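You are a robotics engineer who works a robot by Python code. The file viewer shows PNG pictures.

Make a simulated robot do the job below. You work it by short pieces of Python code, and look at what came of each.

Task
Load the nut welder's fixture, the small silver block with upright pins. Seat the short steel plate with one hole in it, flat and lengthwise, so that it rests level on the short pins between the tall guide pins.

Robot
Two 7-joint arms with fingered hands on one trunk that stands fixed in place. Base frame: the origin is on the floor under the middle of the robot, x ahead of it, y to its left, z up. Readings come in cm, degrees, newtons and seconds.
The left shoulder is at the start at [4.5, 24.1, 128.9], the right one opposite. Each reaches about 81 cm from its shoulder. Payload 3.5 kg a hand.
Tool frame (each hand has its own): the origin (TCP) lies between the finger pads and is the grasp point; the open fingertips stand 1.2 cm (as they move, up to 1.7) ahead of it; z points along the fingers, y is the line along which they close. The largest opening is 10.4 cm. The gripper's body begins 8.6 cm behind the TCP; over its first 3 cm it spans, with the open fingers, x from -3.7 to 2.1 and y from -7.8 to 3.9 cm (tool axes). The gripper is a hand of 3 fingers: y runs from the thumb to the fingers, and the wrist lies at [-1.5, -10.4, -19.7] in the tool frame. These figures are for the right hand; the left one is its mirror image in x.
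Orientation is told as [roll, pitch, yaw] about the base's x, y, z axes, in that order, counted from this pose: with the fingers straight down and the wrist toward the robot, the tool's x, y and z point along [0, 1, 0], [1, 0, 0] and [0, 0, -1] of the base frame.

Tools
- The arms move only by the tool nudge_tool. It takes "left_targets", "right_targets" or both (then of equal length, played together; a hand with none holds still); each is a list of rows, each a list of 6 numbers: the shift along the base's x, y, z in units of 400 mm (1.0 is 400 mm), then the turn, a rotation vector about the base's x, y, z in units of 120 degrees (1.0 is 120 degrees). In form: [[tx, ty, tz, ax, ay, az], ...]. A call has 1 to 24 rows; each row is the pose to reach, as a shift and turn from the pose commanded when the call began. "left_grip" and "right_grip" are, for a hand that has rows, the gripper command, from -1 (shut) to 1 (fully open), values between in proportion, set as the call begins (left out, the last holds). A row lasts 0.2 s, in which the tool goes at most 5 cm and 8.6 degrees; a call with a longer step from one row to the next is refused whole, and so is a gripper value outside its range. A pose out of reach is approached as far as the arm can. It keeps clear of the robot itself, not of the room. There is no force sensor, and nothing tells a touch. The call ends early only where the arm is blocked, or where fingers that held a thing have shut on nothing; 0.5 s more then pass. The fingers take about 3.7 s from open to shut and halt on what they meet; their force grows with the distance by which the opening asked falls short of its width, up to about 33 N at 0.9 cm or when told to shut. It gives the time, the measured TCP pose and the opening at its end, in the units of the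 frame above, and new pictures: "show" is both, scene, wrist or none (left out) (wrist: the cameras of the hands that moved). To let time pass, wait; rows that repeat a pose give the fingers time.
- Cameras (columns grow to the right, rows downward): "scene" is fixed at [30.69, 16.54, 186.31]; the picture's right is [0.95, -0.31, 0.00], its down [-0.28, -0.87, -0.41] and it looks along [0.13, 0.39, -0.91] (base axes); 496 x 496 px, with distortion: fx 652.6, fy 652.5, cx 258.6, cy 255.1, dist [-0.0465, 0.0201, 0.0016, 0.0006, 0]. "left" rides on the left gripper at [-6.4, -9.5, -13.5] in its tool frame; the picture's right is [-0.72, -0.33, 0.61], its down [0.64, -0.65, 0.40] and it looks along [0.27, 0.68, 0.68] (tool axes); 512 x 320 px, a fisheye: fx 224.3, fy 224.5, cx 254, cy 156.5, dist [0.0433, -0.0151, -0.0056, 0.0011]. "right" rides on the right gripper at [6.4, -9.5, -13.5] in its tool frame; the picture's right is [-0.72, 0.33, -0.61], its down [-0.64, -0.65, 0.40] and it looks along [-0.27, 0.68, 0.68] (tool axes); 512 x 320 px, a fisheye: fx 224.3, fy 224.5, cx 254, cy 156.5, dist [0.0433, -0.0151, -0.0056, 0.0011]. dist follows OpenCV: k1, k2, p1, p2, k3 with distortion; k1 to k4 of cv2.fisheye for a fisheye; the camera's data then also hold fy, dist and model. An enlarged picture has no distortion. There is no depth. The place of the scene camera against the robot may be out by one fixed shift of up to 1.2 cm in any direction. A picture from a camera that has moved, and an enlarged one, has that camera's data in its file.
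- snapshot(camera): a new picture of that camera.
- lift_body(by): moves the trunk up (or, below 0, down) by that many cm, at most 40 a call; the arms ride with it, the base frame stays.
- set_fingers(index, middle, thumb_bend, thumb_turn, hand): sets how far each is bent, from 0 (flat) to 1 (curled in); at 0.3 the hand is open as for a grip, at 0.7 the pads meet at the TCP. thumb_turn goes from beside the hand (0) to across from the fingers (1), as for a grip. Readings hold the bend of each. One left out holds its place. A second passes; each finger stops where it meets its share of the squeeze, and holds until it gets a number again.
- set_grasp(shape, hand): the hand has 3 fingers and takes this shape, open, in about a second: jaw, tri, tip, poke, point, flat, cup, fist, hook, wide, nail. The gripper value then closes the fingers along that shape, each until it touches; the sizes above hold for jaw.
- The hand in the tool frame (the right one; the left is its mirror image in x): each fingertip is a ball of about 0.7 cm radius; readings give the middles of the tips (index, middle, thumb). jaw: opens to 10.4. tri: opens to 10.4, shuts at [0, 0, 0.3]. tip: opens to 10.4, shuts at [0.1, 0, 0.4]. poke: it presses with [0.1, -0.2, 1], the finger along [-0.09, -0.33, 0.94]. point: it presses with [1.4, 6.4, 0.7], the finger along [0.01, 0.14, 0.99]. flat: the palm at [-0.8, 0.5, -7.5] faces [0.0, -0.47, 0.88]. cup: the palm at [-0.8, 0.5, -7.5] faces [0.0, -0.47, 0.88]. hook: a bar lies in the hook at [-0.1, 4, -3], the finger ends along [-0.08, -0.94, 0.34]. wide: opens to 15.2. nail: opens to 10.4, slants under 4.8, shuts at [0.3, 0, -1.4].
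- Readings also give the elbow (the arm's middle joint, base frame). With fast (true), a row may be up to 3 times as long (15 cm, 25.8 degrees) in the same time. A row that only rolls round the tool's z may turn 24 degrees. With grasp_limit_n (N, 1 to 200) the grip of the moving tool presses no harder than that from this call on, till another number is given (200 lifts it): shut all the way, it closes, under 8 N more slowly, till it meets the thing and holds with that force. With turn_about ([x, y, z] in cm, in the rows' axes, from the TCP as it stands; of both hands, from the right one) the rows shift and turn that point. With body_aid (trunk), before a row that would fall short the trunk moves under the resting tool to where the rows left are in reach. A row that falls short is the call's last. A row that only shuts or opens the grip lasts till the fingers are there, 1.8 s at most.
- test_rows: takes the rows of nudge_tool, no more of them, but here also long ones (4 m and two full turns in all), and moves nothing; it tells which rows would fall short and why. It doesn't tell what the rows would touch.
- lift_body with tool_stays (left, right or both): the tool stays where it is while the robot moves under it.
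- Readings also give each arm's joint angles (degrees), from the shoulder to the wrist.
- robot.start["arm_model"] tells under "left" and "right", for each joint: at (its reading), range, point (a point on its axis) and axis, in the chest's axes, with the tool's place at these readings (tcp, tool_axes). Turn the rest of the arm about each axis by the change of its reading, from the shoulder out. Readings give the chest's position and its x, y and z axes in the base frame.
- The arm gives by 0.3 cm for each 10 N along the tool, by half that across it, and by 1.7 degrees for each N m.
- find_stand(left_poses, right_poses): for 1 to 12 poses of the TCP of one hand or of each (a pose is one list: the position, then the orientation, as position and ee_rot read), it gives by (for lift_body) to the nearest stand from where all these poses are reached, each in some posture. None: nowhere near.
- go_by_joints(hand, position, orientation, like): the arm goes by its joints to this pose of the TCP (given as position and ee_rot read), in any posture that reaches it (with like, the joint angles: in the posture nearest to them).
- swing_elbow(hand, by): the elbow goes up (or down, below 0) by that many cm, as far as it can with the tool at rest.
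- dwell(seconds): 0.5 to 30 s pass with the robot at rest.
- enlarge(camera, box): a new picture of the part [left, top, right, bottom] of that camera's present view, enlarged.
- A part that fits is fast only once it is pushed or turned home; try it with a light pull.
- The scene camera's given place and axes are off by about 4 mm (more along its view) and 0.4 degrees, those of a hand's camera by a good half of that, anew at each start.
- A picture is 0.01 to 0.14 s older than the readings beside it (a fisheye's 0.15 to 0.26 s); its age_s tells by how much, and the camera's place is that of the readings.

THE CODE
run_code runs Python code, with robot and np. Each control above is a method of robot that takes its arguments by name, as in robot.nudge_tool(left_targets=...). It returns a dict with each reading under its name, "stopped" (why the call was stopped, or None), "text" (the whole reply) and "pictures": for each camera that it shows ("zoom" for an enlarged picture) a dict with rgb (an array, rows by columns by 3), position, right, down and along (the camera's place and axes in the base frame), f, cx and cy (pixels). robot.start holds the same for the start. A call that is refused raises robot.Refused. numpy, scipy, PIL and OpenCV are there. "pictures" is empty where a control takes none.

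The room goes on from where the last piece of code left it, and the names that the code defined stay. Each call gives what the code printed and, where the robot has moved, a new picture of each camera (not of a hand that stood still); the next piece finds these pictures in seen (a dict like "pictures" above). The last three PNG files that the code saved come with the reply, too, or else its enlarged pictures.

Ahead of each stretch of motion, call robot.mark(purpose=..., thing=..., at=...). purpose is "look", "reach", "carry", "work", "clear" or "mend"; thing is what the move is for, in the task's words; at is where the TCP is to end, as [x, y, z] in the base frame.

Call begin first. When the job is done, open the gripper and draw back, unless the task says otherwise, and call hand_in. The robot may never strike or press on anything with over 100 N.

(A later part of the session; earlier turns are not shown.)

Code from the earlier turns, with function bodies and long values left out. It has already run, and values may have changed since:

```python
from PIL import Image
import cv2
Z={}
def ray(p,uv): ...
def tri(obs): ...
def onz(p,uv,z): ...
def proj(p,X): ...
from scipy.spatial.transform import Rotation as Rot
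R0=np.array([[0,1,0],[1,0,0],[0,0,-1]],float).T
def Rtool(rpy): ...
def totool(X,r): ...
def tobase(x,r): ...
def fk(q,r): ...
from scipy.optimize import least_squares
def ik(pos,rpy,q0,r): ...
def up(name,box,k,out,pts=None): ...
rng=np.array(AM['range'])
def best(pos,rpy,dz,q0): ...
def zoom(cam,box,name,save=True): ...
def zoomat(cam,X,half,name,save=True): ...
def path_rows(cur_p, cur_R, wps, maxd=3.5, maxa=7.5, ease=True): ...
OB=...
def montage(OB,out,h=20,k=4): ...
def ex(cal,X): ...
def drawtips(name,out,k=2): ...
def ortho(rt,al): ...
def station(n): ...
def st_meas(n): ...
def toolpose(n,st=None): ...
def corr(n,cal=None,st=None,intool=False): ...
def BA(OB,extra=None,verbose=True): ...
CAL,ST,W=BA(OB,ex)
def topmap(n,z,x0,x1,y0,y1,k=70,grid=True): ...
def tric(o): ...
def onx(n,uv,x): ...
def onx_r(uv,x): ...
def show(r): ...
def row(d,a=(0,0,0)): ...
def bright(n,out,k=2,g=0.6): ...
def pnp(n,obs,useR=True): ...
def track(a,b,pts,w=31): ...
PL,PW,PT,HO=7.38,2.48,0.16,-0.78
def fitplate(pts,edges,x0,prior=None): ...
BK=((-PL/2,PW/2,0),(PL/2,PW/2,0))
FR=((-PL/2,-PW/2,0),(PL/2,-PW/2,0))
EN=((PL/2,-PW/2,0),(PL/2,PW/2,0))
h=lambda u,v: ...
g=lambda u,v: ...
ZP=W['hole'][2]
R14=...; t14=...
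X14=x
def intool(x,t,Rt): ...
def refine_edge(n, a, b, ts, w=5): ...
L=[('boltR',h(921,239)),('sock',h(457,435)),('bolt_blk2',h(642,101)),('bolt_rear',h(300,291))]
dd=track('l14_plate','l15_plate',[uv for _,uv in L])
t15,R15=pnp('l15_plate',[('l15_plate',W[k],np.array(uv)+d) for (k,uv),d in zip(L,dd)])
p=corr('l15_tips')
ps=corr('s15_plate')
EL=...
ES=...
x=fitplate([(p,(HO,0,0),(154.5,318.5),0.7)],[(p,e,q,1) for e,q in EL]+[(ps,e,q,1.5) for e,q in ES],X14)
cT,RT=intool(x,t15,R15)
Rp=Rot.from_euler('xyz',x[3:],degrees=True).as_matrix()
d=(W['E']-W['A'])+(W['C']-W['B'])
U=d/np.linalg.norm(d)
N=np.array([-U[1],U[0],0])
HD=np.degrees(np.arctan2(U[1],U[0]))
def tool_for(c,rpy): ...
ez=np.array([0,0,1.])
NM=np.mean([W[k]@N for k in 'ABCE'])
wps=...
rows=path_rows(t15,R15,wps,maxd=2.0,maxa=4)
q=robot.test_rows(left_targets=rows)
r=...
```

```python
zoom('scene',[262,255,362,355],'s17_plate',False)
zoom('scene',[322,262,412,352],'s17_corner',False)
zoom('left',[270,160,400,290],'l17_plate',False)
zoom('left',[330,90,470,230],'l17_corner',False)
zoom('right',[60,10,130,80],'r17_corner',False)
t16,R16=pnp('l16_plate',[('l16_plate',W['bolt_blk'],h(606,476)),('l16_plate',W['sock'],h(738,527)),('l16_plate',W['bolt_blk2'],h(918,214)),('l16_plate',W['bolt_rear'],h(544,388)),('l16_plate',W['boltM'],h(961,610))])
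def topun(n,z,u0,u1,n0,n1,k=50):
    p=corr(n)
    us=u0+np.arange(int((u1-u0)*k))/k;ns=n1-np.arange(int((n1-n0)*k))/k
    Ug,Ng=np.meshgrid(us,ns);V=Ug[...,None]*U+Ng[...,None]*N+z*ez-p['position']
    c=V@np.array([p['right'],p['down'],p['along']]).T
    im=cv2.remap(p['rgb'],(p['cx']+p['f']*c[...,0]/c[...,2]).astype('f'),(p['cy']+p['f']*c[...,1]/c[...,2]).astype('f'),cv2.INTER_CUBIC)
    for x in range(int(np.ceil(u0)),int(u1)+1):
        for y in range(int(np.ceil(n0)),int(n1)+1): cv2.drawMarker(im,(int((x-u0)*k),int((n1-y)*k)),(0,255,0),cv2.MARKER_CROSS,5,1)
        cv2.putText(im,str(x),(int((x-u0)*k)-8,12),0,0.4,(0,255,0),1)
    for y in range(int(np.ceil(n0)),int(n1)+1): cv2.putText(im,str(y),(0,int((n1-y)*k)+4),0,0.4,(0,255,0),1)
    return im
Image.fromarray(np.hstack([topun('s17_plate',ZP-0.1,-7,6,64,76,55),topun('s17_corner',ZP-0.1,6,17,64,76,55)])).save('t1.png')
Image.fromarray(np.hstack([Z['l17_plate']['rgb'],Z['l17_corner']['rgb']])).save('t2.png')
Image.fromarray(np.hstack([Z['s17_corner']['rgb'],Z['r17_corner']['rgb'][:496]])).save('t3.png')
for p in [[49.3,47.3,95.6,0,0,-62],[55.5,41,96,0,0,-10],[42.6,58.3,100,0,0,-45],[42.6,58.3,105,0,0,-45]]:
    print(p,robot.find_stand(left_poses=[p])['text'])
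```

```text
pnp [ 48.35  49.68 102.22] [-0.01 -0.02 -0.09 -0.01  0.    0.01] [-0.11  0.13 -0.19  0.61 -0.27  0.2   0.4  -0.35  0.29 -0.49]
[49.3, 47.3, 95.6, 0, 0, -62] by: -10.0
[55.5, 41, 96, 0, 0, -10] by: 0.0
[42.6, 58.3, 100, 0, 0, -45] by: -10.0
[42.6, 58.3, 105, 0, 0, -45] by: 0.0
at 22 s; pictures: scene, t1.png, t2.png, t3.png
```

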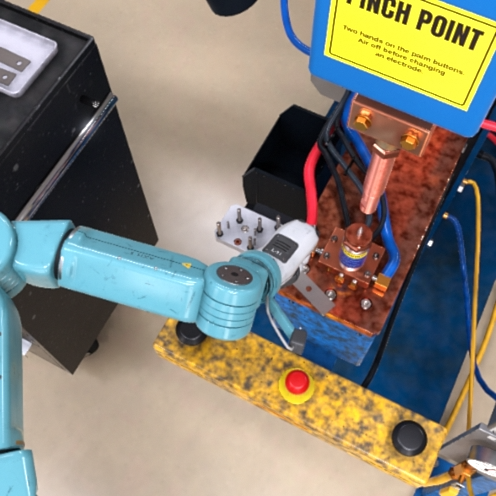

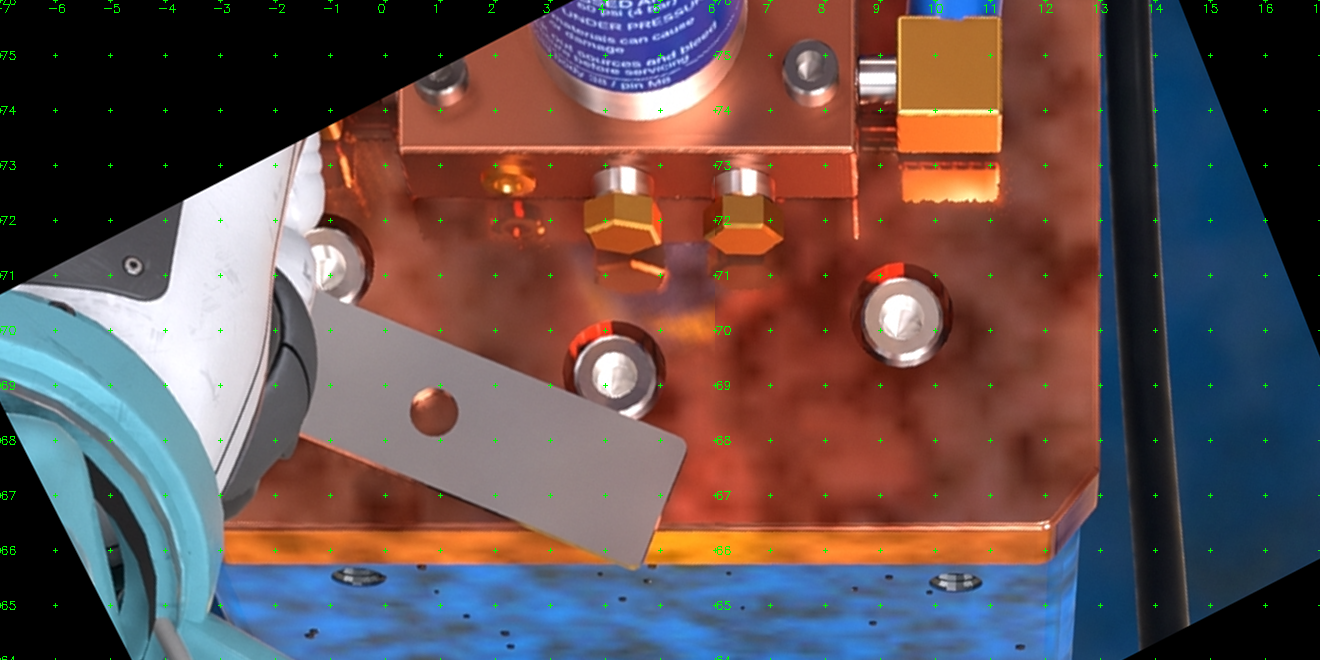

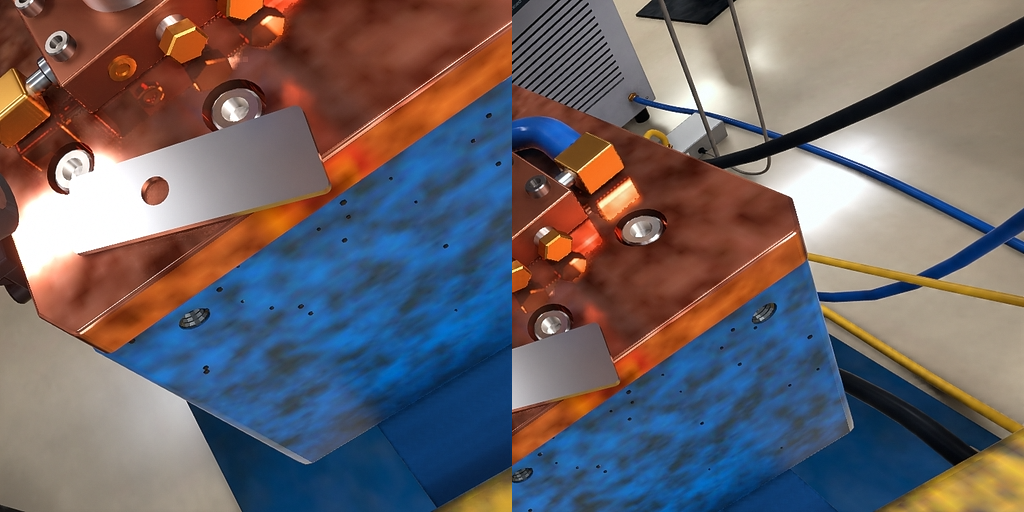

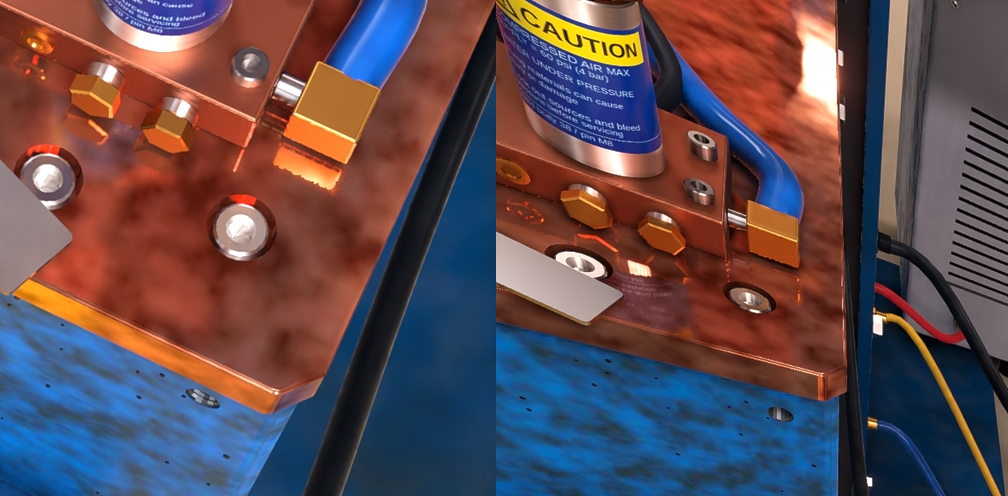

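```python
p=corr('l17_plate');ps=corr('s17_plate')
x=np.r_[1.6*U+68.2*N+ZP*ez,0,0,-66.7]
def auto_edges(n,x,spec,w=4):
    p=corr(n);Rp=Rot.from_euler('xyz',x[3:],degrees=True).as_matrix();out=[]
    for e,ts in spec:
        for t in ts:
            A=np.array(e[0]);B=np.array(e[1]);a=proj(p,x[:3]+Rp@(A+(B-A)*t));b=proj(p,x[:3]+Rp@(A+(B-A)*(t+0.01)))
            out.append((p,e,refine_edge(n,a,b,[0],w)[0],1))
    return out
flat=lambda x:[(x[2]-ZP)/0.05,x[3]/0.1,x[4]/0.1]
for w in (5,2.5):
    ED=auto_edges('l17_plate',x,[(BK,[.3,.45,.6,.9]),(EN,[.2,.4,.8]),(FR,[.2,.35,.5])],w)+auto_edges('s17_plate',x,[(BK,[.3,.45,.6,.9]),(EN,[.2,.5,.8])],w)
    x=fitplate([(p,(HO,0,0),(154.5,190),1)],ED,x,flat)
X17=x;print(x[:3]@U,x[:3]@N)
for uv in [(282,232),(281,198)]:
    X=onz(corr('l17_corner'),uv,ZP-PT);print('corner',X@U,X@N)
def best(pos,rpy,dz,q0):
    rr=dict(r);rr['chest position']=np.array(r['chest position'])+[-0.24*dz,0,dz]
    def f(q):
        p,Rm,_=fk(q,rr)
        m=np.minimum(q-rng[:,0],rng[:,1]-q)
        return np.r_[p-pos,30*Rot.from_matrix(Rm@Rtool(rpy).T).as_rotvec(),0.2*np.exp(-m/20)]
    q=least_squares(f,q0).x
    return q,np.minimum(q-rng[:,0],rng[:,1]-q).min(),fk(q,rr)[2][3]
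for dz in [0,-10]:
    for pos,y in [([49.5,46.9,97.6],-66.7),([56,40,97],-5),([42.6,58.3,100.7],-45),([42.6,58.3,105],-45)]:
        print(dz,pos,*best(np.array(pos),[0,0,y],dz,np.array([30,60,20,90,60,-80,0.])))
rows=path_rows(t16,R16,[([48.5,47,104],[0,0,-66.7]),([49.5,46.9,97.6],[0,0,-66.7])],maxd=4,maxa=7.5);print(len(rows),robot.test_rows(left_targets=rows)['text'])
def longrows(t,Rt,wps): return [row(np.array(p)-t,np.degrees(Rot.from_matrix(Rtool(a)@Rt.T).as_rotvec())) for p,a in wps]
print(robot.test_rows(left_targets=longrows(t16,R16,[([48.5,47,104],[0,0,-66.7]),([49.5,46.9,97.6],[0,0,-66.7]),([56,40,97],[0,0,-5]),([49,47,104],[0,0,-20]),([42.6,58.3,105],[0,0,-45]),([42.6,58.3,100.5],[0,0,-45])]))['text'])
```

```text
plate [ 49.53  46.85  96.76   0.03   0.01 -66.88] sd [0.02 0.02 0.04 0.1  0.1  0.32] rms 0.9694372505462435
plate [ 49.54  46.85  96.77   0.01   0.01 -66.91] sd [0.02 0.02 0.04 0.1  0.1  0.32] rms 0.44785129343173935
1.666485725181192 68.16718154325325
corner 11.863341222782932 66.4461121588926
corner 12.894421670892925 67.4177438645387
0 [49.5, 46.9, 97.6] [ 87.42  71.12 -77.21  66.41 121.24 -80.11 -74.65] 34.8882366281853 [ 19.28  51.73 116.99]
0 [56, 40, 97] [ 82.65  70.67 -74.14  96.6   70.88 -57.41  24.12] 47.39920205523538 [ 19.31  51.64 116.07]
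0 [42.6, 58.3, 100.7] [-22.65  95.78  26.48  66.05 131.19 -74.4  -71.81] 32.80796511691065 [ 11.38  53.98 121.06]
0 [42.6, 58.3, 105] [-18.81  97.35  29.13  64.65 129.16 -80.09 -68.31] 34.83526861144961 [ 11.57  53.83 122.21]
-10 [49.5, 46.9, 97.6] [-37.34 109.44  44.66  70.91 138.91 -80.89 -73.93] 25.093184311259392 [ 19.3   51.87 115.6 ]
-10 [56, 40, 97] [103.25  73.87 -81.13 100.63  79.87 -69.08  23.33] 43.37281448149443 [ 20.39  52.28 110.1 ]
-10 [42.6, 58.3, 100.7] [  6.54  99.27  11.56  66.04 128.33 -87.26 -64.29] 27.741019303827557 [ 12.32  53.77 114.01]
-10 [42.6, 58.3, 105] [ -0.53 104.1   20.21  60.92 131.36 -91.45 -63.95] 23.552577100732805 [ 13.27  53.11 116.47]
24 every row is in reach
left fingertips at the last pose, as now bent (base frame): [[49.4, 46.3, 98.9], [50.2, 47.7, 102.3], [49.1, 47.5, 99.1]]
every row is in reach
left fingertips at the last pose, as now bent (base frame): [[42.7, 57.7, 101.8], [43.0, 59.3, 105.2], [42.0, 58.7, 102.0]]
at 22 s; pictures: scene
```

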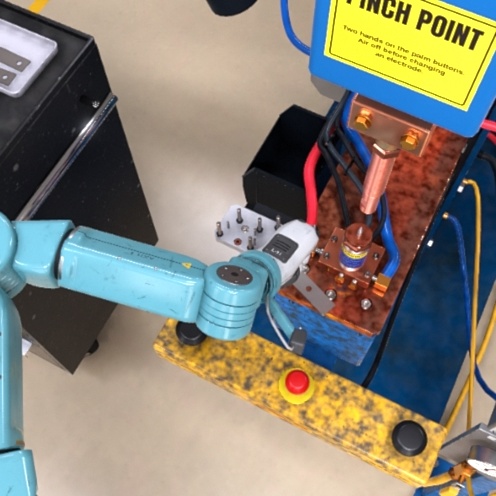

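```python
def un(X): return np.array([X@U,X@N,X[2]])
for k,o in {'clamp':[('s3_hand',(155,63)),('l3_el',(241,385))],
 'tie1':[('s_head',(100,150)),('r_head',(115,186)),('l16_plate',h(135,135))],
 'tie2':[('s_head',(145,240)),('r_head',(160,268)),('l16_plate',h(325,250))],
 'redbend':[('s_head',(50,240)),('r_head',(90,268))],
 'fixcorner':[('s_fix6',(372,360)),('l_fix',(339,110))],
 'holder':[('s_head',(139,141)),('l_head',(168,210))]}.items():
    X,e=tric(o);print(k,un(X),e)
zoom('scene',[225,90,345,210],'s_bin')
zoom('left',[150,0,330,180],'l_hoses')
```

```text
clamp [-2.7  77.23 98.31] [0.0, 0.0]
tie1 [ -4.92  91.   105.39] [1.65, 1.65, 1.56]
tie2 [-2.38 89.28 99.66] [0.46, 1.22, 0.86]
redbend [-7.52 86.25 99.48] [0.1, 0.1]
fixcorner [-5.55 69.88 97.29] [0.17, 0.17]
holder [  0.79  71.42 133.73] [0.04, 0.04]
at 22 s; pictures: s_bin.png, l_hoses.png
```

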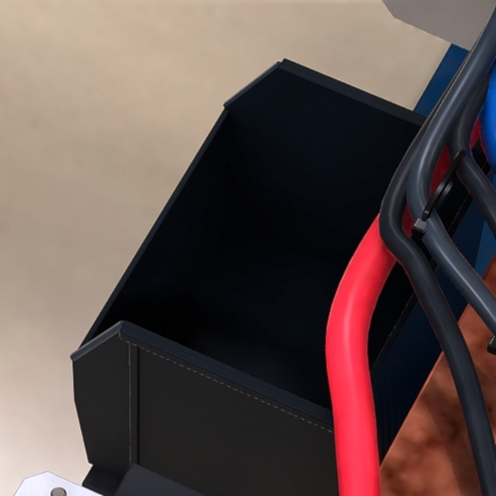

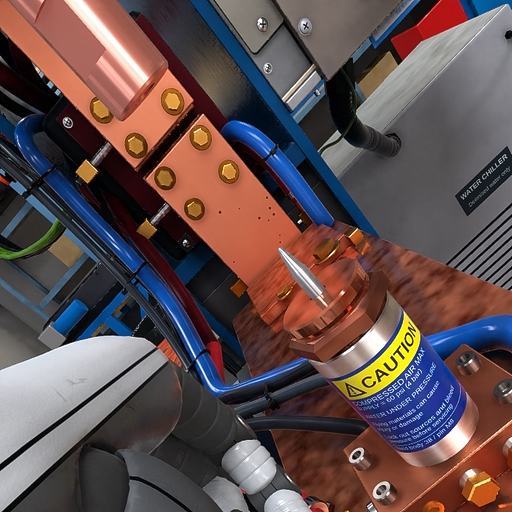

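```python
def P3(u,n,z): return u*U+n*N+z*ez
Rg=Rtool([0,0,X17[5]]);tg=X17[:3]-Rg@[0.22,0,0];tg[2]=98.8
robot.mark(purpose='mend',thing='short steel plate with one hole',at=[float(a) for a in tg])
rows=path_rows(t16,R16,[(P3(-0.6,66.8,102.8),[0,-8,20]),(P3(0.7,66.6,102),[0,-2,-30]),(tg+1.2*ez,[0,0,-63]),(tg,Rg)],maxd=3,maxa=7.6,ease=False)
q=robot.test_rows(left_targets=rows);print(len(rows),q['text'])
if 'every row is in reach' in q['text']:
    r=robot.set_grasp(shape='jaw',hand='left')
    r=robot.nudge_tool(left_targets=rows,left_grip=2*8.5/10.4-1);show(r)
    zoomat('scene',[49.5,47,98],41,'s18',False);bright('s18','t3',g=0.9)
    zoomat('right',[49.5,47,98],25,'r18',False);up('r18',[80,330,330,510],4,'t2')
    zoom('left',[180,110,360,290],'l18',False);bright('l18','t1',g=0.8)
    print(tg,toolpose('l18')[0])
```

```text
15 every row is in reach
left fingertips at the last pose, as now bent (base frame): [[49.2, 46.2, 100.1], [50.0, 47.5, 103.5], [48.9, 47.4, 100.3]]
stopped None
time 26.6
left_position [49.37, 46.72, 98.78]
left_ee_rot [-0.1, -0.2, -66.9]
left_width 8.4
left_bend [0.37, 0.37, 0.38, 0.98]
left_fingertips [[-0.66, 5.05, 0.45], [1.08, 4.9, 0.42], [-0.03, -5.01, 0.3]]
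left_joint angles [-48.3, 114.5, 35.9, 67.3, 150.6, -68.6, -87.0]
[49.34 46.76 98.8 ] [49.31 46.62 98.84]
at 27 s; pictures: scene, left, t3.png, t2.png, t1.png
```

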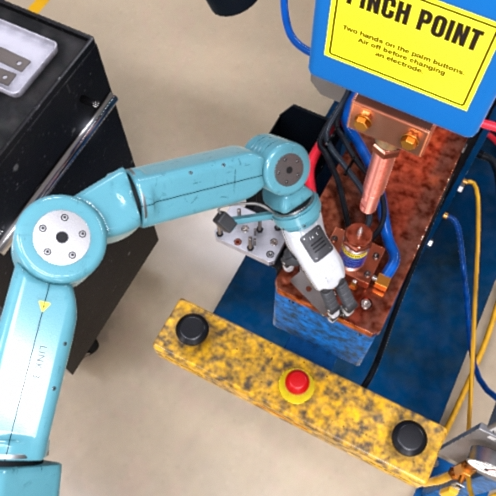

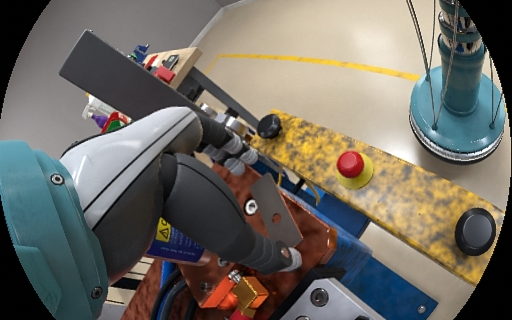

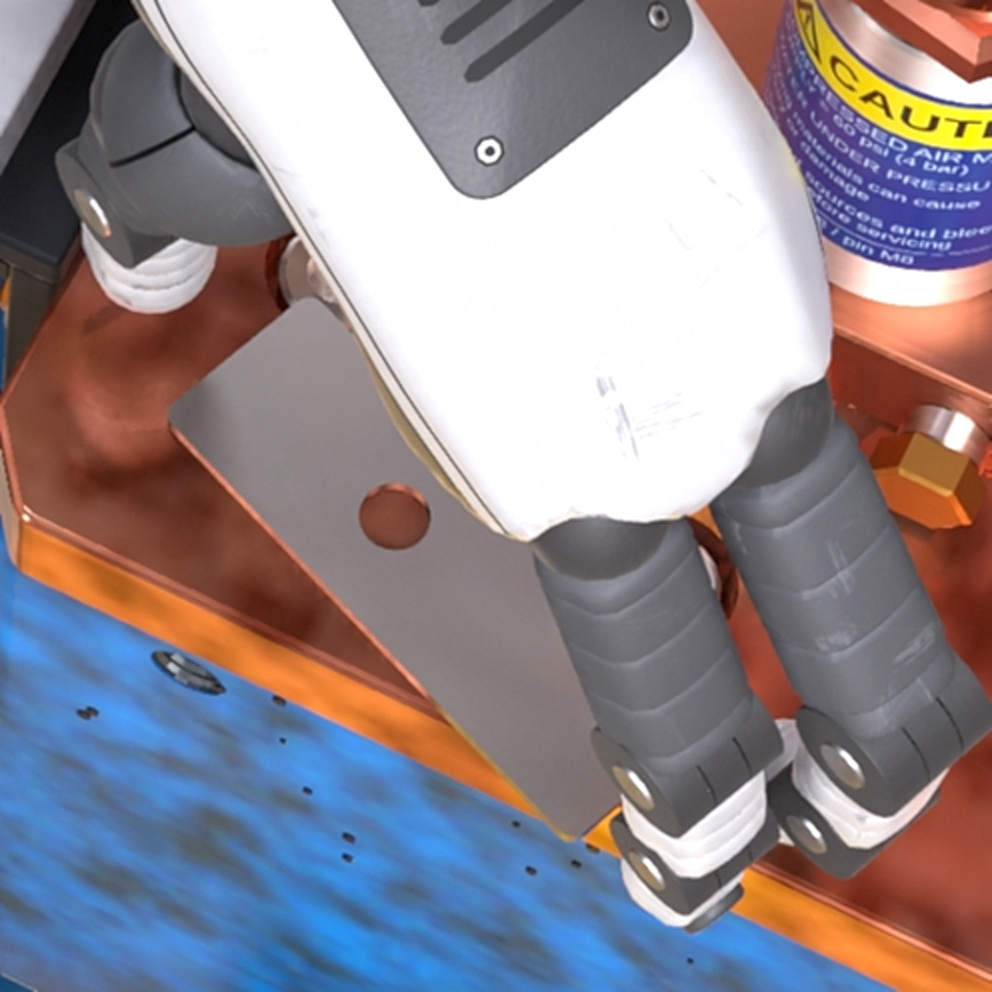

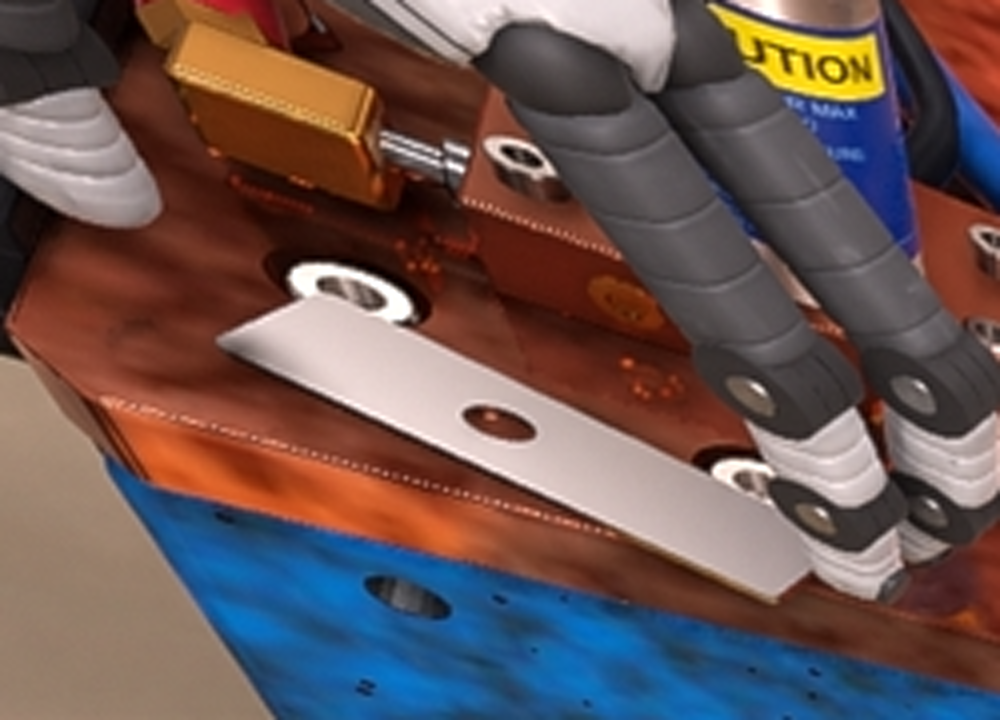

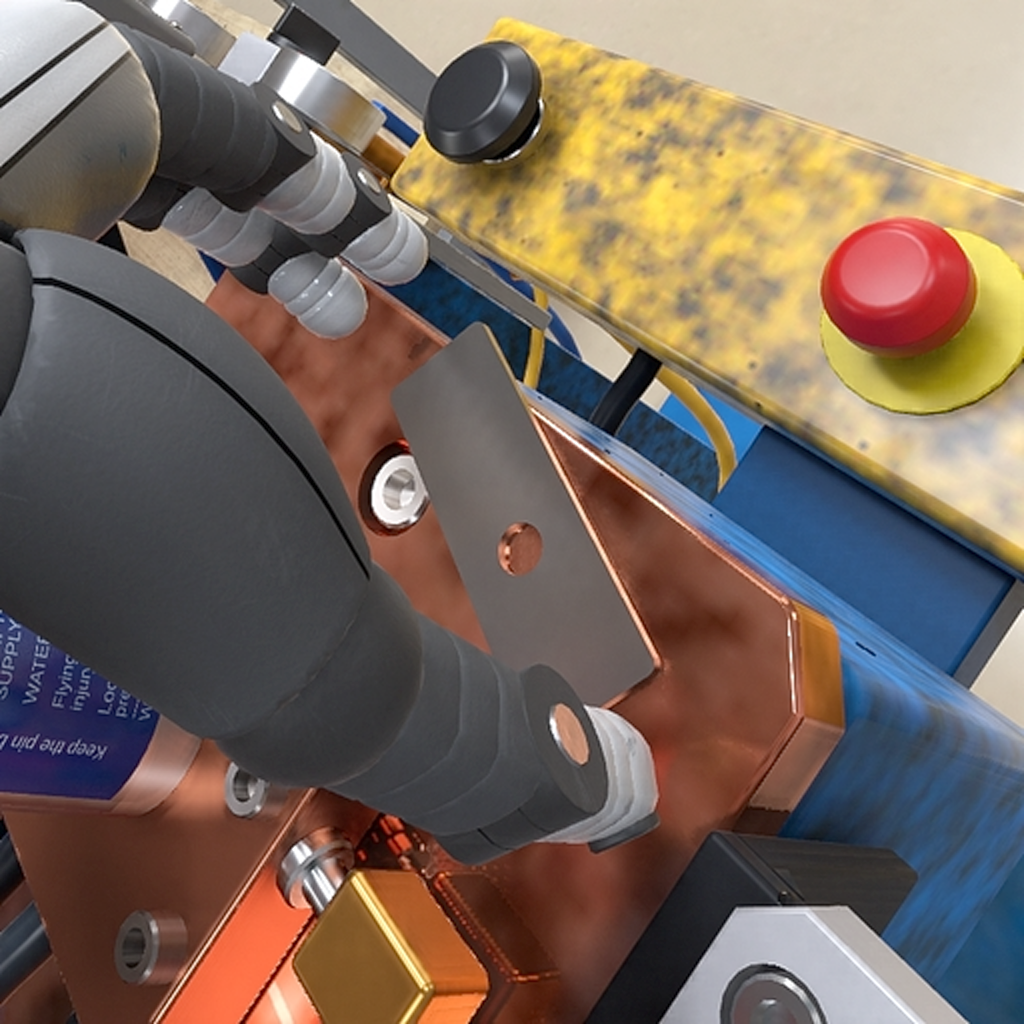

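```python
zoom('left',[270,230,360,320],'l18_fix',False);bright('l18_fix','t1',g=0.8)
g=lambda u,v:(80+(u+.5)/4-.5,330+(v+.5)/4-.5)
OB['hole2']=[('l18',h(520,549)),('s18',h(394,516)),('r18',g(499,423)),('l16_plate',h(803,772))]
OB['boltM']+=[('l18',h(402,490)),('l16_plate',h(961,610))]
OB['bolt_rear']+=[('l18',h(133,948)),('l16_plate',h(544,388))]
OB['bolt_blk']+=[('l18',h(243,789)),('l16_plate',h(606,476)),('r18',g(517,156))]
OB['bolt_blk2']+=[('l16_plate',h(918,214))]
OB['dot']+=[('l16_plate',h(417,952))]
OB['iPIP18']=[('l18',h(288,116)),('s18',h(631,788)),('r18',g(749,396))]
OB['iDIP18']=[('l18',h(370,181)),('s18',h(646,871)),('r18',g(812,514))]
OB['tIP18']=[('l18',h(573,734)),('s18',h(90,213))]
CAL,ST,W2=BA(OB,ex);W.update(W2)
t18,R18=toolpose('l18');print(t18,Rot.from_matrix(R18@R0.T).as_euler('xyz',degrees=True))
```

```text
chi2 118.7010240632381 {'left': array([ 0.01, -0.06,  0.06,  0.15, -0.06, -0.2 ]), 'right': array([0.09, 0.18, 0.08, 0.02, 0.15, 0.23]), 'scene': array([ 0.89, -0.49, -0.7 , -0.14, -0.11,  0.02])} [0.04 0.04 0.07 0.1  0.09 0.1  0.11 0.1  0.11 0.11 0.11 0.11 0.29 0.29
 0.22 0.17 0.17 0.12]
['left', '31.95', '48.76', '129.97'] [-0.01 -0.01 -0.02 -0.02  0.03 -0.04]
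['left', '32.04', '48.58', '120.07'] [ 0.    0.   -0.06  0.04  0.06 -0.05]
['left', '48.34', '49.82', '102.24'] [-0.01 -0.02 -0.05  0.01 -0.01 -0.01]
['left', '48.76', '46.8', '96.06'] [ 0.08 -0.04  0.27 -0.01 -0.07  0.07]
['left', '49.37', '46.72', '98.78'] [-0.01  0.   -0.02 -0.1   0.02  0.11]
['left', '49.58', '42.87', '103.44'] [-0.11  0.09 -0.12  0.01  0.03 -0.02]
['left', '51.83', '43.85', '99.04'] [ 0.06 -0.03  0.06  0.01 -0.01  0.01]
['left', '52.02', '44.46', '96.64'] [-0.01  0.08 -0.07  0.    0.04 -0.02]
['right', '40.2', '7.23', '117.1'] [ 0.06 -0.06 -0.04 -0.04 -0.   -0.06]
['right', '40.22', '7.25', '126.91'] [ 0.   -0.01  0.03 -0.02 -0.04  0.06]
['right', '40.26', '7.25', '116.97'] [-0.06 -0.03 -0.03  0.08 -0.03 -0.07]
['right', '40.26', '7.26', '116.97'] [-0.01  0.03  0.02  0.02 -0.    0.01]
hole [52.39 44.37 96.81] [0.04 0.05 0.07] [0.01, 0.03, 0.01, 0.04, 0.0, 0.03, 0.01]
boltL [49.75 51.01 96.54] [0.04 0.05 0.08] [0.01, 0.02, 0.01, 0.02, 0.06]
bolt_blk [53.19 51.11 99.07] [0.04 0.05 0.07] [0.01, 0.01, 0.01, 0.02, 0.03, 0.0, 0.01, 0.03, 0.01, 0.05]
bolt_blk2 [57.86 46.44 99.06] [0.05 0.05 0.07] [0.04, 0.01, 0.0, 0.01, 0.01, 0.02, 0.02, 0.01, 0.01]
lowpin [ 56.52  49.49 109.12] [0.05 0.06 0.07] [0.03, 0.03, 0.05, 0.04, 0.04, 0.01, 0.02]
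A [ 39.15  59.49 102.23] [0.06 0.07 0.1 ] [0.02, 0.01]
B [ 42.65  60.74 102.22] [0.06 0.07 0.1 ] [0.02, 0.01]
C [ 45.08  58.32 102.23] [0.06 0.06 0.1 ] [0.01, 0.02, 0.02]
D [ 47.81  57.77 102.23] [0.06 0.06 0.09] [0.02, 0.01, 0.01]
E [ 42.81  55.82 102.22] [0.06 0.06 0.1 ] [0.02, 0.01, 0.01]
s1 [ 40.7   60.19 100.28] [0.07 0.08 0.14] [0.02, 0.0, 0.01]
w1 [43.01 59.14 98.47] [0.06 0.06 0.1 ] [0.01, 0.01, 0.0]
red [41.3  57.43 98.47] [0.06 0.06 0.1 ] [0.02, 0.01, 0.01]
w2 [46.51 55.72 98.48] [0.06 0.06 0.1 ] [0.01, 0.01, 0.01]
g [45.33 53.97 98.48] [0.06 0.05 0.1 ] [0.02, 0.0, 0.01]
dot [45.17 52.74 97.89] [0.05 0.05 0.08] [0.03, 0.03, 0.01, 0.01]
boltR [56.57 42.98 96.35] [0.05 0.05 0.09] [0.04, 0.01, 0.01, 0.0]
boltM [52.07 45.85 96.53] [0.04 0.05 0.08] [0.04, 0.02, 0.04, 0.02]
sock [52.99 49.33 97.57] [0.04 0.05 0.07] [0.01, 0.01, 0.03, 0.01, 0.0, 0.02, 0.06]
bolt_rear [55.21 53.22 99.27] [0.05 0.05 0.07] [0.02, 0.04, 0.01, 0.01, 0.02]
hole2 [49.25 47.57 96.82] [0.04 0.05 0.08] [0.02, 0.04, 0.03, 0.0]
iPIP18 [ 49.59  41.69 102.63] [0.04 0.05 0.07] [0.0, 0.04, 0.02]
iDIP18 [ 49.92  41.47 100.16] [0.04 0.05 0.08] [0.02, 0.06, 0.06]
tIP18 [ 46.36  51.07 100.63] [0.05 0.05 0.09] [0.0, 0.0]
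[49.3  46.62 98.82] [ -0.19  -0.28 -66.75]
at 27 s; pictures: t1.png
```

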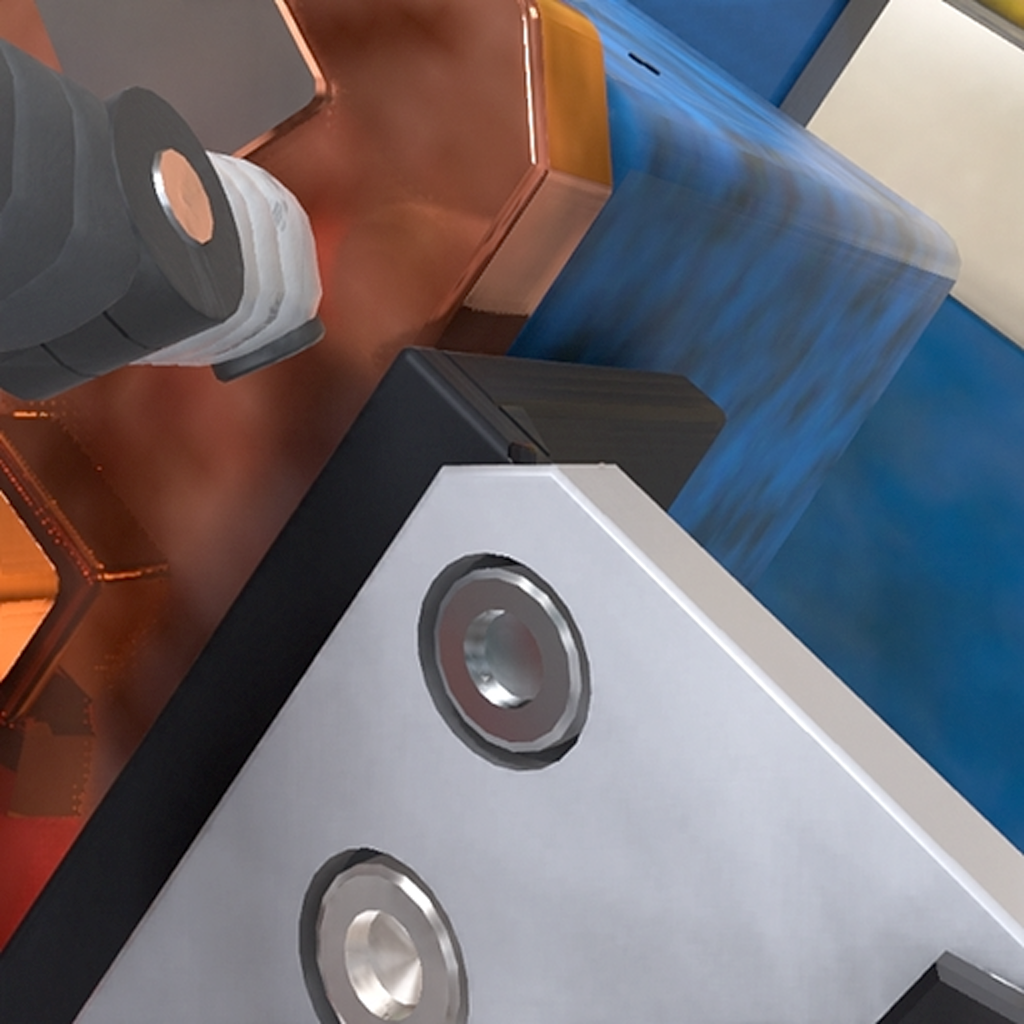

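```python
OB['g'].append(('l18_fix',h(504,659)));OB['w2'].append(('l18_fix',h(384,964)))
ZP=W['hole2'][2]
c=W['hole2']-HO*Rg[:,1];tg=c-Rg@[0.21,0,0];tg[2]=97.8
robot.mark(purpose='mend',thing='short steel plate with one hole',at=[float(a) for a in tg])
d=tg-t18;a=np.degrees(Rot.from_matrix(Rg@R18.T).as_rotvec())
r=robot.nudge_tool(left_targets=[row(d*[1,1,0.6],a),row(d,a)]);show(r)
zoomat('right',[49.5,47,98],25,'r19',False);zoom('left',[180,110,360,290],'l19',False)
r=robot.nudge_tool(left_targets=[row([0,0,0])],left_grip=-1,grasp_limit_n=5);show(r)
zoomat('scene',[49.5,47,98],41,'s20',False);bright('s20','t3',g=0.9)
zoomat('right',[49.5,47,98],25,'r20',False)
Image.fromarray(cv2.resize(np.vstack([Z['r19']['rgb'][350:500,80:330],Z['r20']['rgb'][350:500,80:330]]),None,fx=4,fy=4,interpolation=cv2.INTER_CUBIC)).save('t2.png')
zoom('left',[180,110,360,290],'l20',False);bright('l20','t1',g=0.8)
```

```text
stopped None
time 27.2
left_position [49.42, 47.03, 97.71]
left_ee_rot [0.3, 0.0, -67.0]
left_width 8.39
left_bend [0.37, 0.37, 0.38, 0.98]
left_fingertips [[-0.66, 5.05, 0.45], [1.08, 4.9, 0.42], [-0.03, -5.01, 0.3]]
left_joint angles [-49.9, 114.6, 36.1, 66.8, 150.8, -67.7, -88.2]
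stopped None
time 28.9
left_position [49.37, 47.21, 97.77]
left_ee_rot [0.3, 0.2, -66.8]
left_width 5.53
left_bend [0.51, 0.48, 0.48, 1.0]
left_fingertips [[-0.56, 3.2, 0.39], [1.13, 3.53, 0.39], [0.03, -3.71, 0.36]]
left_joint angles [-49.8, 114.6, 36.1, 66.8, 150.8, -67.7, -88.1]
at 29 s; pictures: scene, left, t3.png, t2.png, t1.png
```

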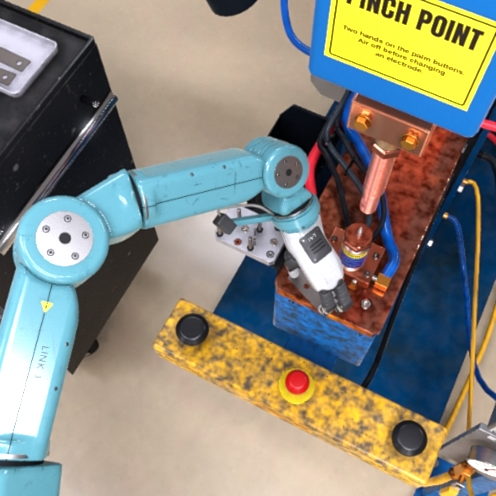

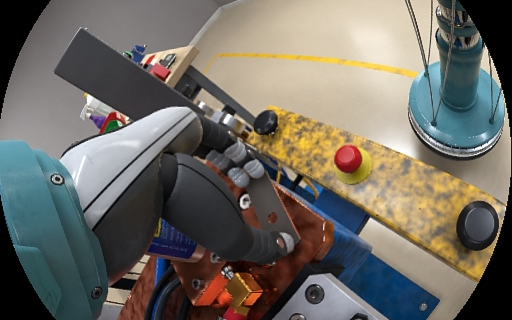

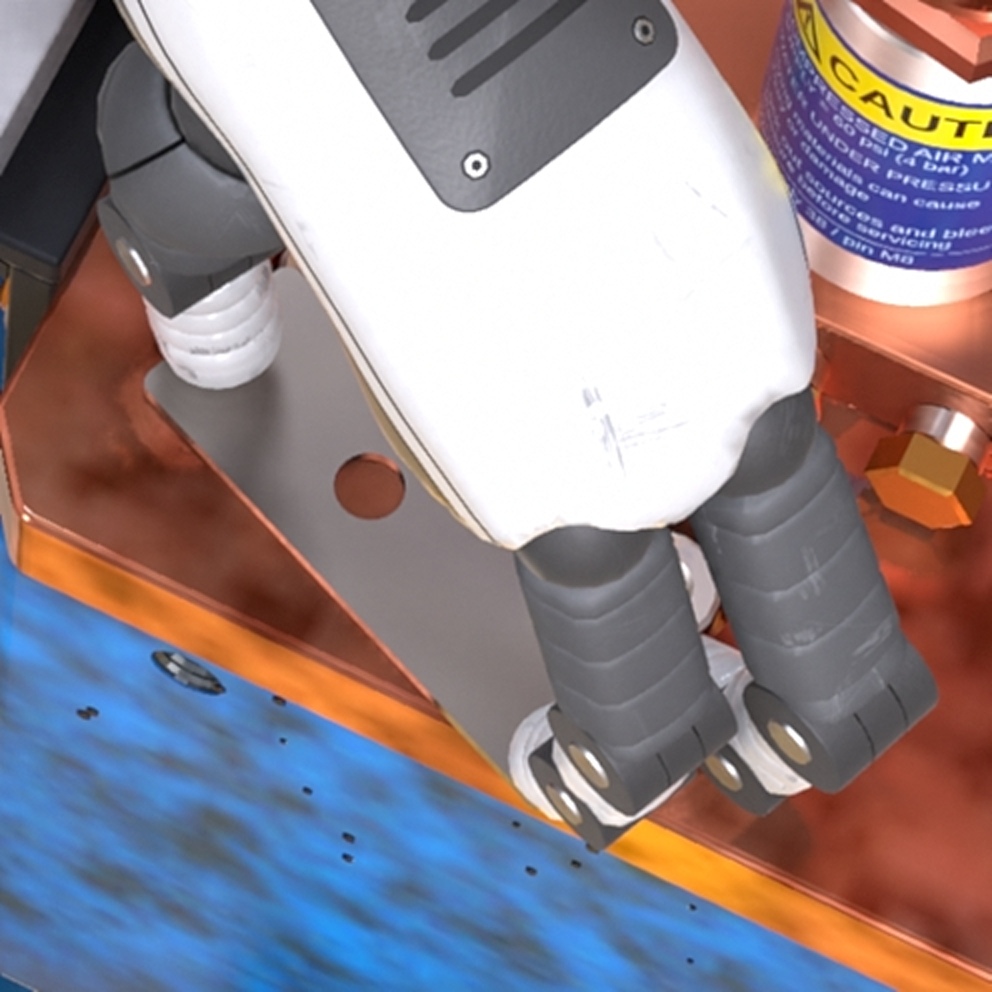

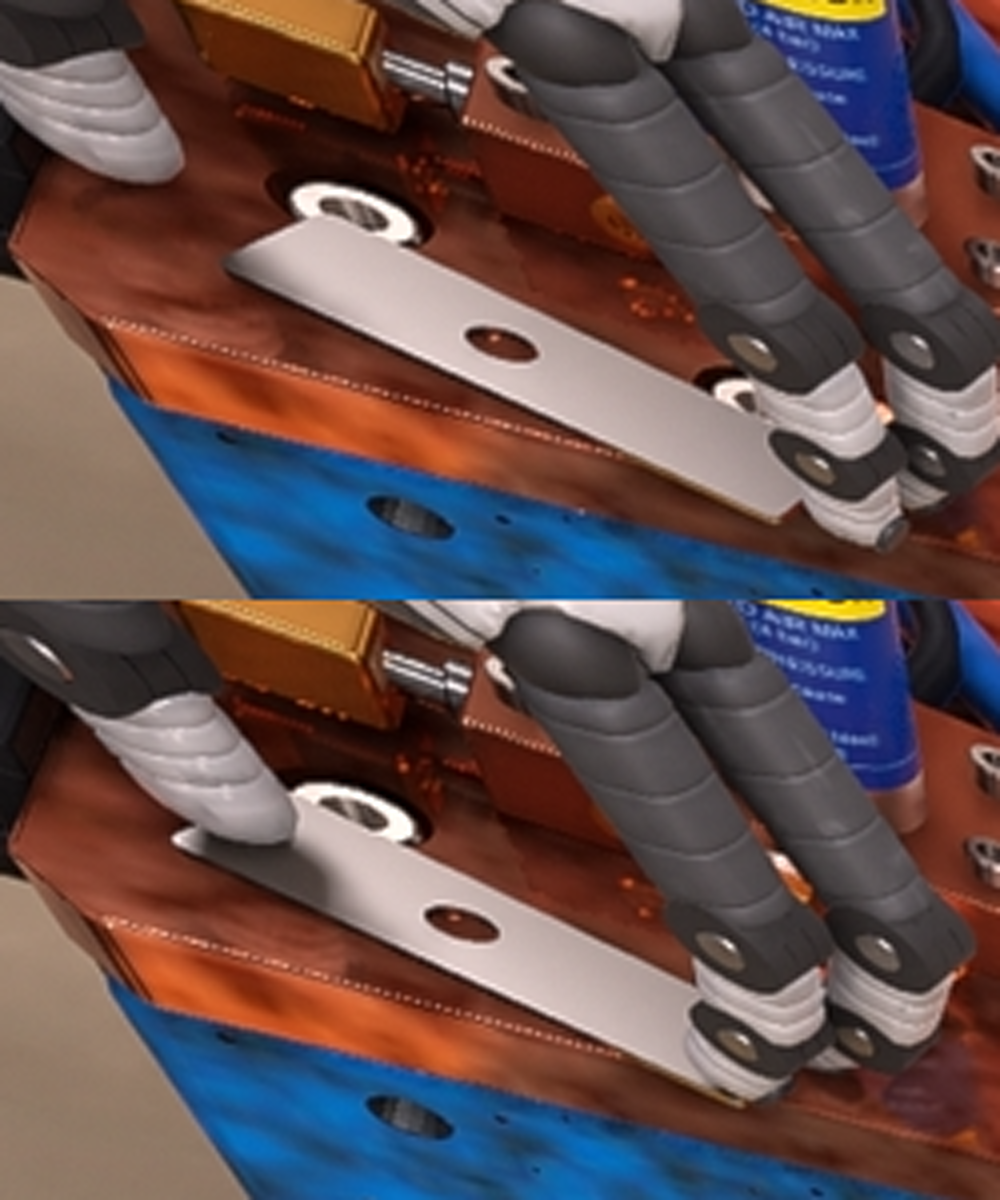

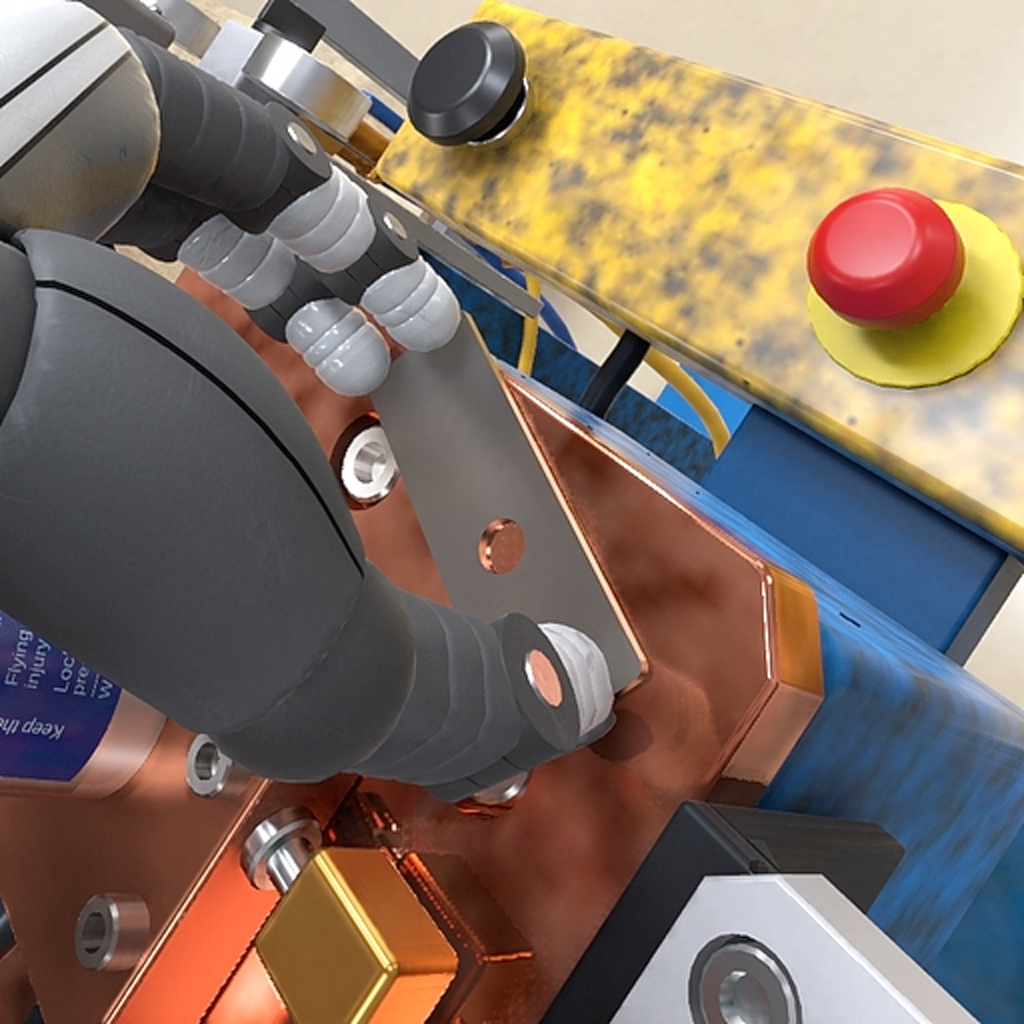

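```python
zoom('left',[180,110,360,290],'l21',False);zoomat('scene',[49.5,47,98],41,'s21',False);zoomat('right',[49.5,47,98],25,'r21',False)
print(track('l20','l21',[h(397,226),h(545,678),h(501,546),h(350,360)]))
t21,R21=pnp('l21',[('l21',W['boltM'],h(371,463)),('l21',W['bolt_blk'],h(205,764)),('l21',W['bolt_rear'],h(94,932)),('l21',W['g'],h(742,997))])
x=np.r_[1.2*U+68.35*N+ZP*ez,0,0,-66.9]
for w in (6,2.5):
    ED=auto_edges('l21',x,[(FR,[.1,.3,.5,.85]),(BK,[.35,.45,.55])],w/2)+auto_edges('s21',x,[(FR,[.1,.3,.45,.6,.9])],w)
    x=fitplate([(corr('l21'),(HO,0,0),h(501,546),0.5),(corr('s21'),(HO,0,0),h(369,486),0.5)],ED,x,flat)
X21=x;Rp=Rot.from_euler('xyz',x[3:],degrees=True).as_matrix();print(un(x[:3]))
for t in r['left_fingertips']:
    X=t21+R21@np.array(t);print(Rp.T@(X-x[:3]),un(X))
zoom('left',[215,140,275,200],'l21a',False);zoom('left',[260,215,320,275],'l21b',False)
Image.fromarray(np.hstack([Z['l21a']['rgb'],Z['l21b']['rgb']])).save('t1.png')
```

```text
[[-0.06 -0.06]
 [ 0.01 -0.04]
 [-0.   -0.  ]
 [-0.04 -0.08]]
pnp [49.25 46.96 97.95] [-0.15 -0.08  0.11  0.01  0.02 -0.24] [-0.73 -0.68  0.95 -0.78  0.17 -2.87 -0.32  2.75]
plate [ 49.36  47.36  96.79   0.03  -0.   -67.49] sd [0.01 0.01 0.02 0.1  0.1  0.27] rms 1.3510378790661044
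plate [ 49.37  47.36  96.79   0.02  -0.   -67.59] sd [0.01 0.01 0.02 0.1  0.1  0.27] rms 0.911419893234442
[ 1.18 68.4  96.79]
[ 3.53 -0.78  0.76] [ 4.14 66.33 97.55]
[3.84 0.91 0.76] [ 5.08 67.78 97.55]
[-3.39 -0.26  0.81] [-2.05 69.45 97.6 ]
at 29 s; pictures: t1.png
```

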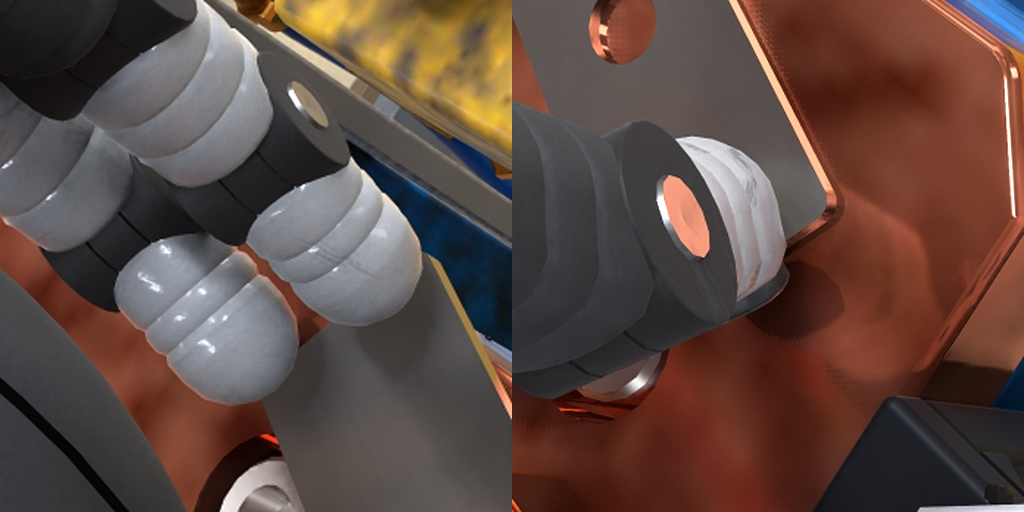

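```python
cT,RT=intool(X21,t21,R21)
z=X21[2]+0.25
wps=[tool_for(P3(1.4,68.4,z),[0,0,HD-20]),tool_for(P3(3.6,68.3,z),[0,0,HD]),tool_for(P3(7.2,68.15,z),[0,0,HD+22]),tool_for(P3(11.15,68.0,z-0.05),[0,0,HD+38])]
rows=path_rows(t21,R21,wps,maxd=1.0,maxa=5.5)
q=robot.test_rows(left_targets=rows);print(len(rows),q['text'])
if 'every row is in reach' in q['text']:
    robot.mark(purpose='mend',thing='short steel plate with one hole',at=[float(a) for a in wps[-1][0]])
    r=robot.nudge_tool(left_targets=rows);show(r)
    zoomat('scene',P3(11,68,98),41,'s22',False);bright('s22','t3',g=0.9)
    zoom('right',[60,20,130,90],'r22',False);bright('r22','t2',g=0.8)
    zoom('left',[180,110,360,290],'l22',False);bright('l22','t1',g=0.8)
    print(wps[-1][0],toolpose('l22')[0])
```

```text
15 every row is in reach
left fingertips at the last pose, as now bent (base frame): [[59.7, 38.8, 97.5], [60.2, 40.4, 97.5], [52.9, 40.2, 97.7]]
stopped None
time 32.4
left_position [56.62, 39.79, 97.99]
left_ee_rot [0.1, 0.3, -6.9]
left_width 5.49
left_bend [0.5, 0.48, 0.48, 1.0]
left_fingertips [[-0.56, 3.2, 0.39], [1.13, 3.53, 0.39], [0.03, -3.71, 0.36]]
left_joint angles [-32.3, 139.8, 3.8, 94.5, 132.4, -12.3, 3.1]
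[56.4  39.71 98.15] [56.63 39.67 98.07]
at 32 s; pictures: scene, left, t3.png, t2.png, t1.png
```

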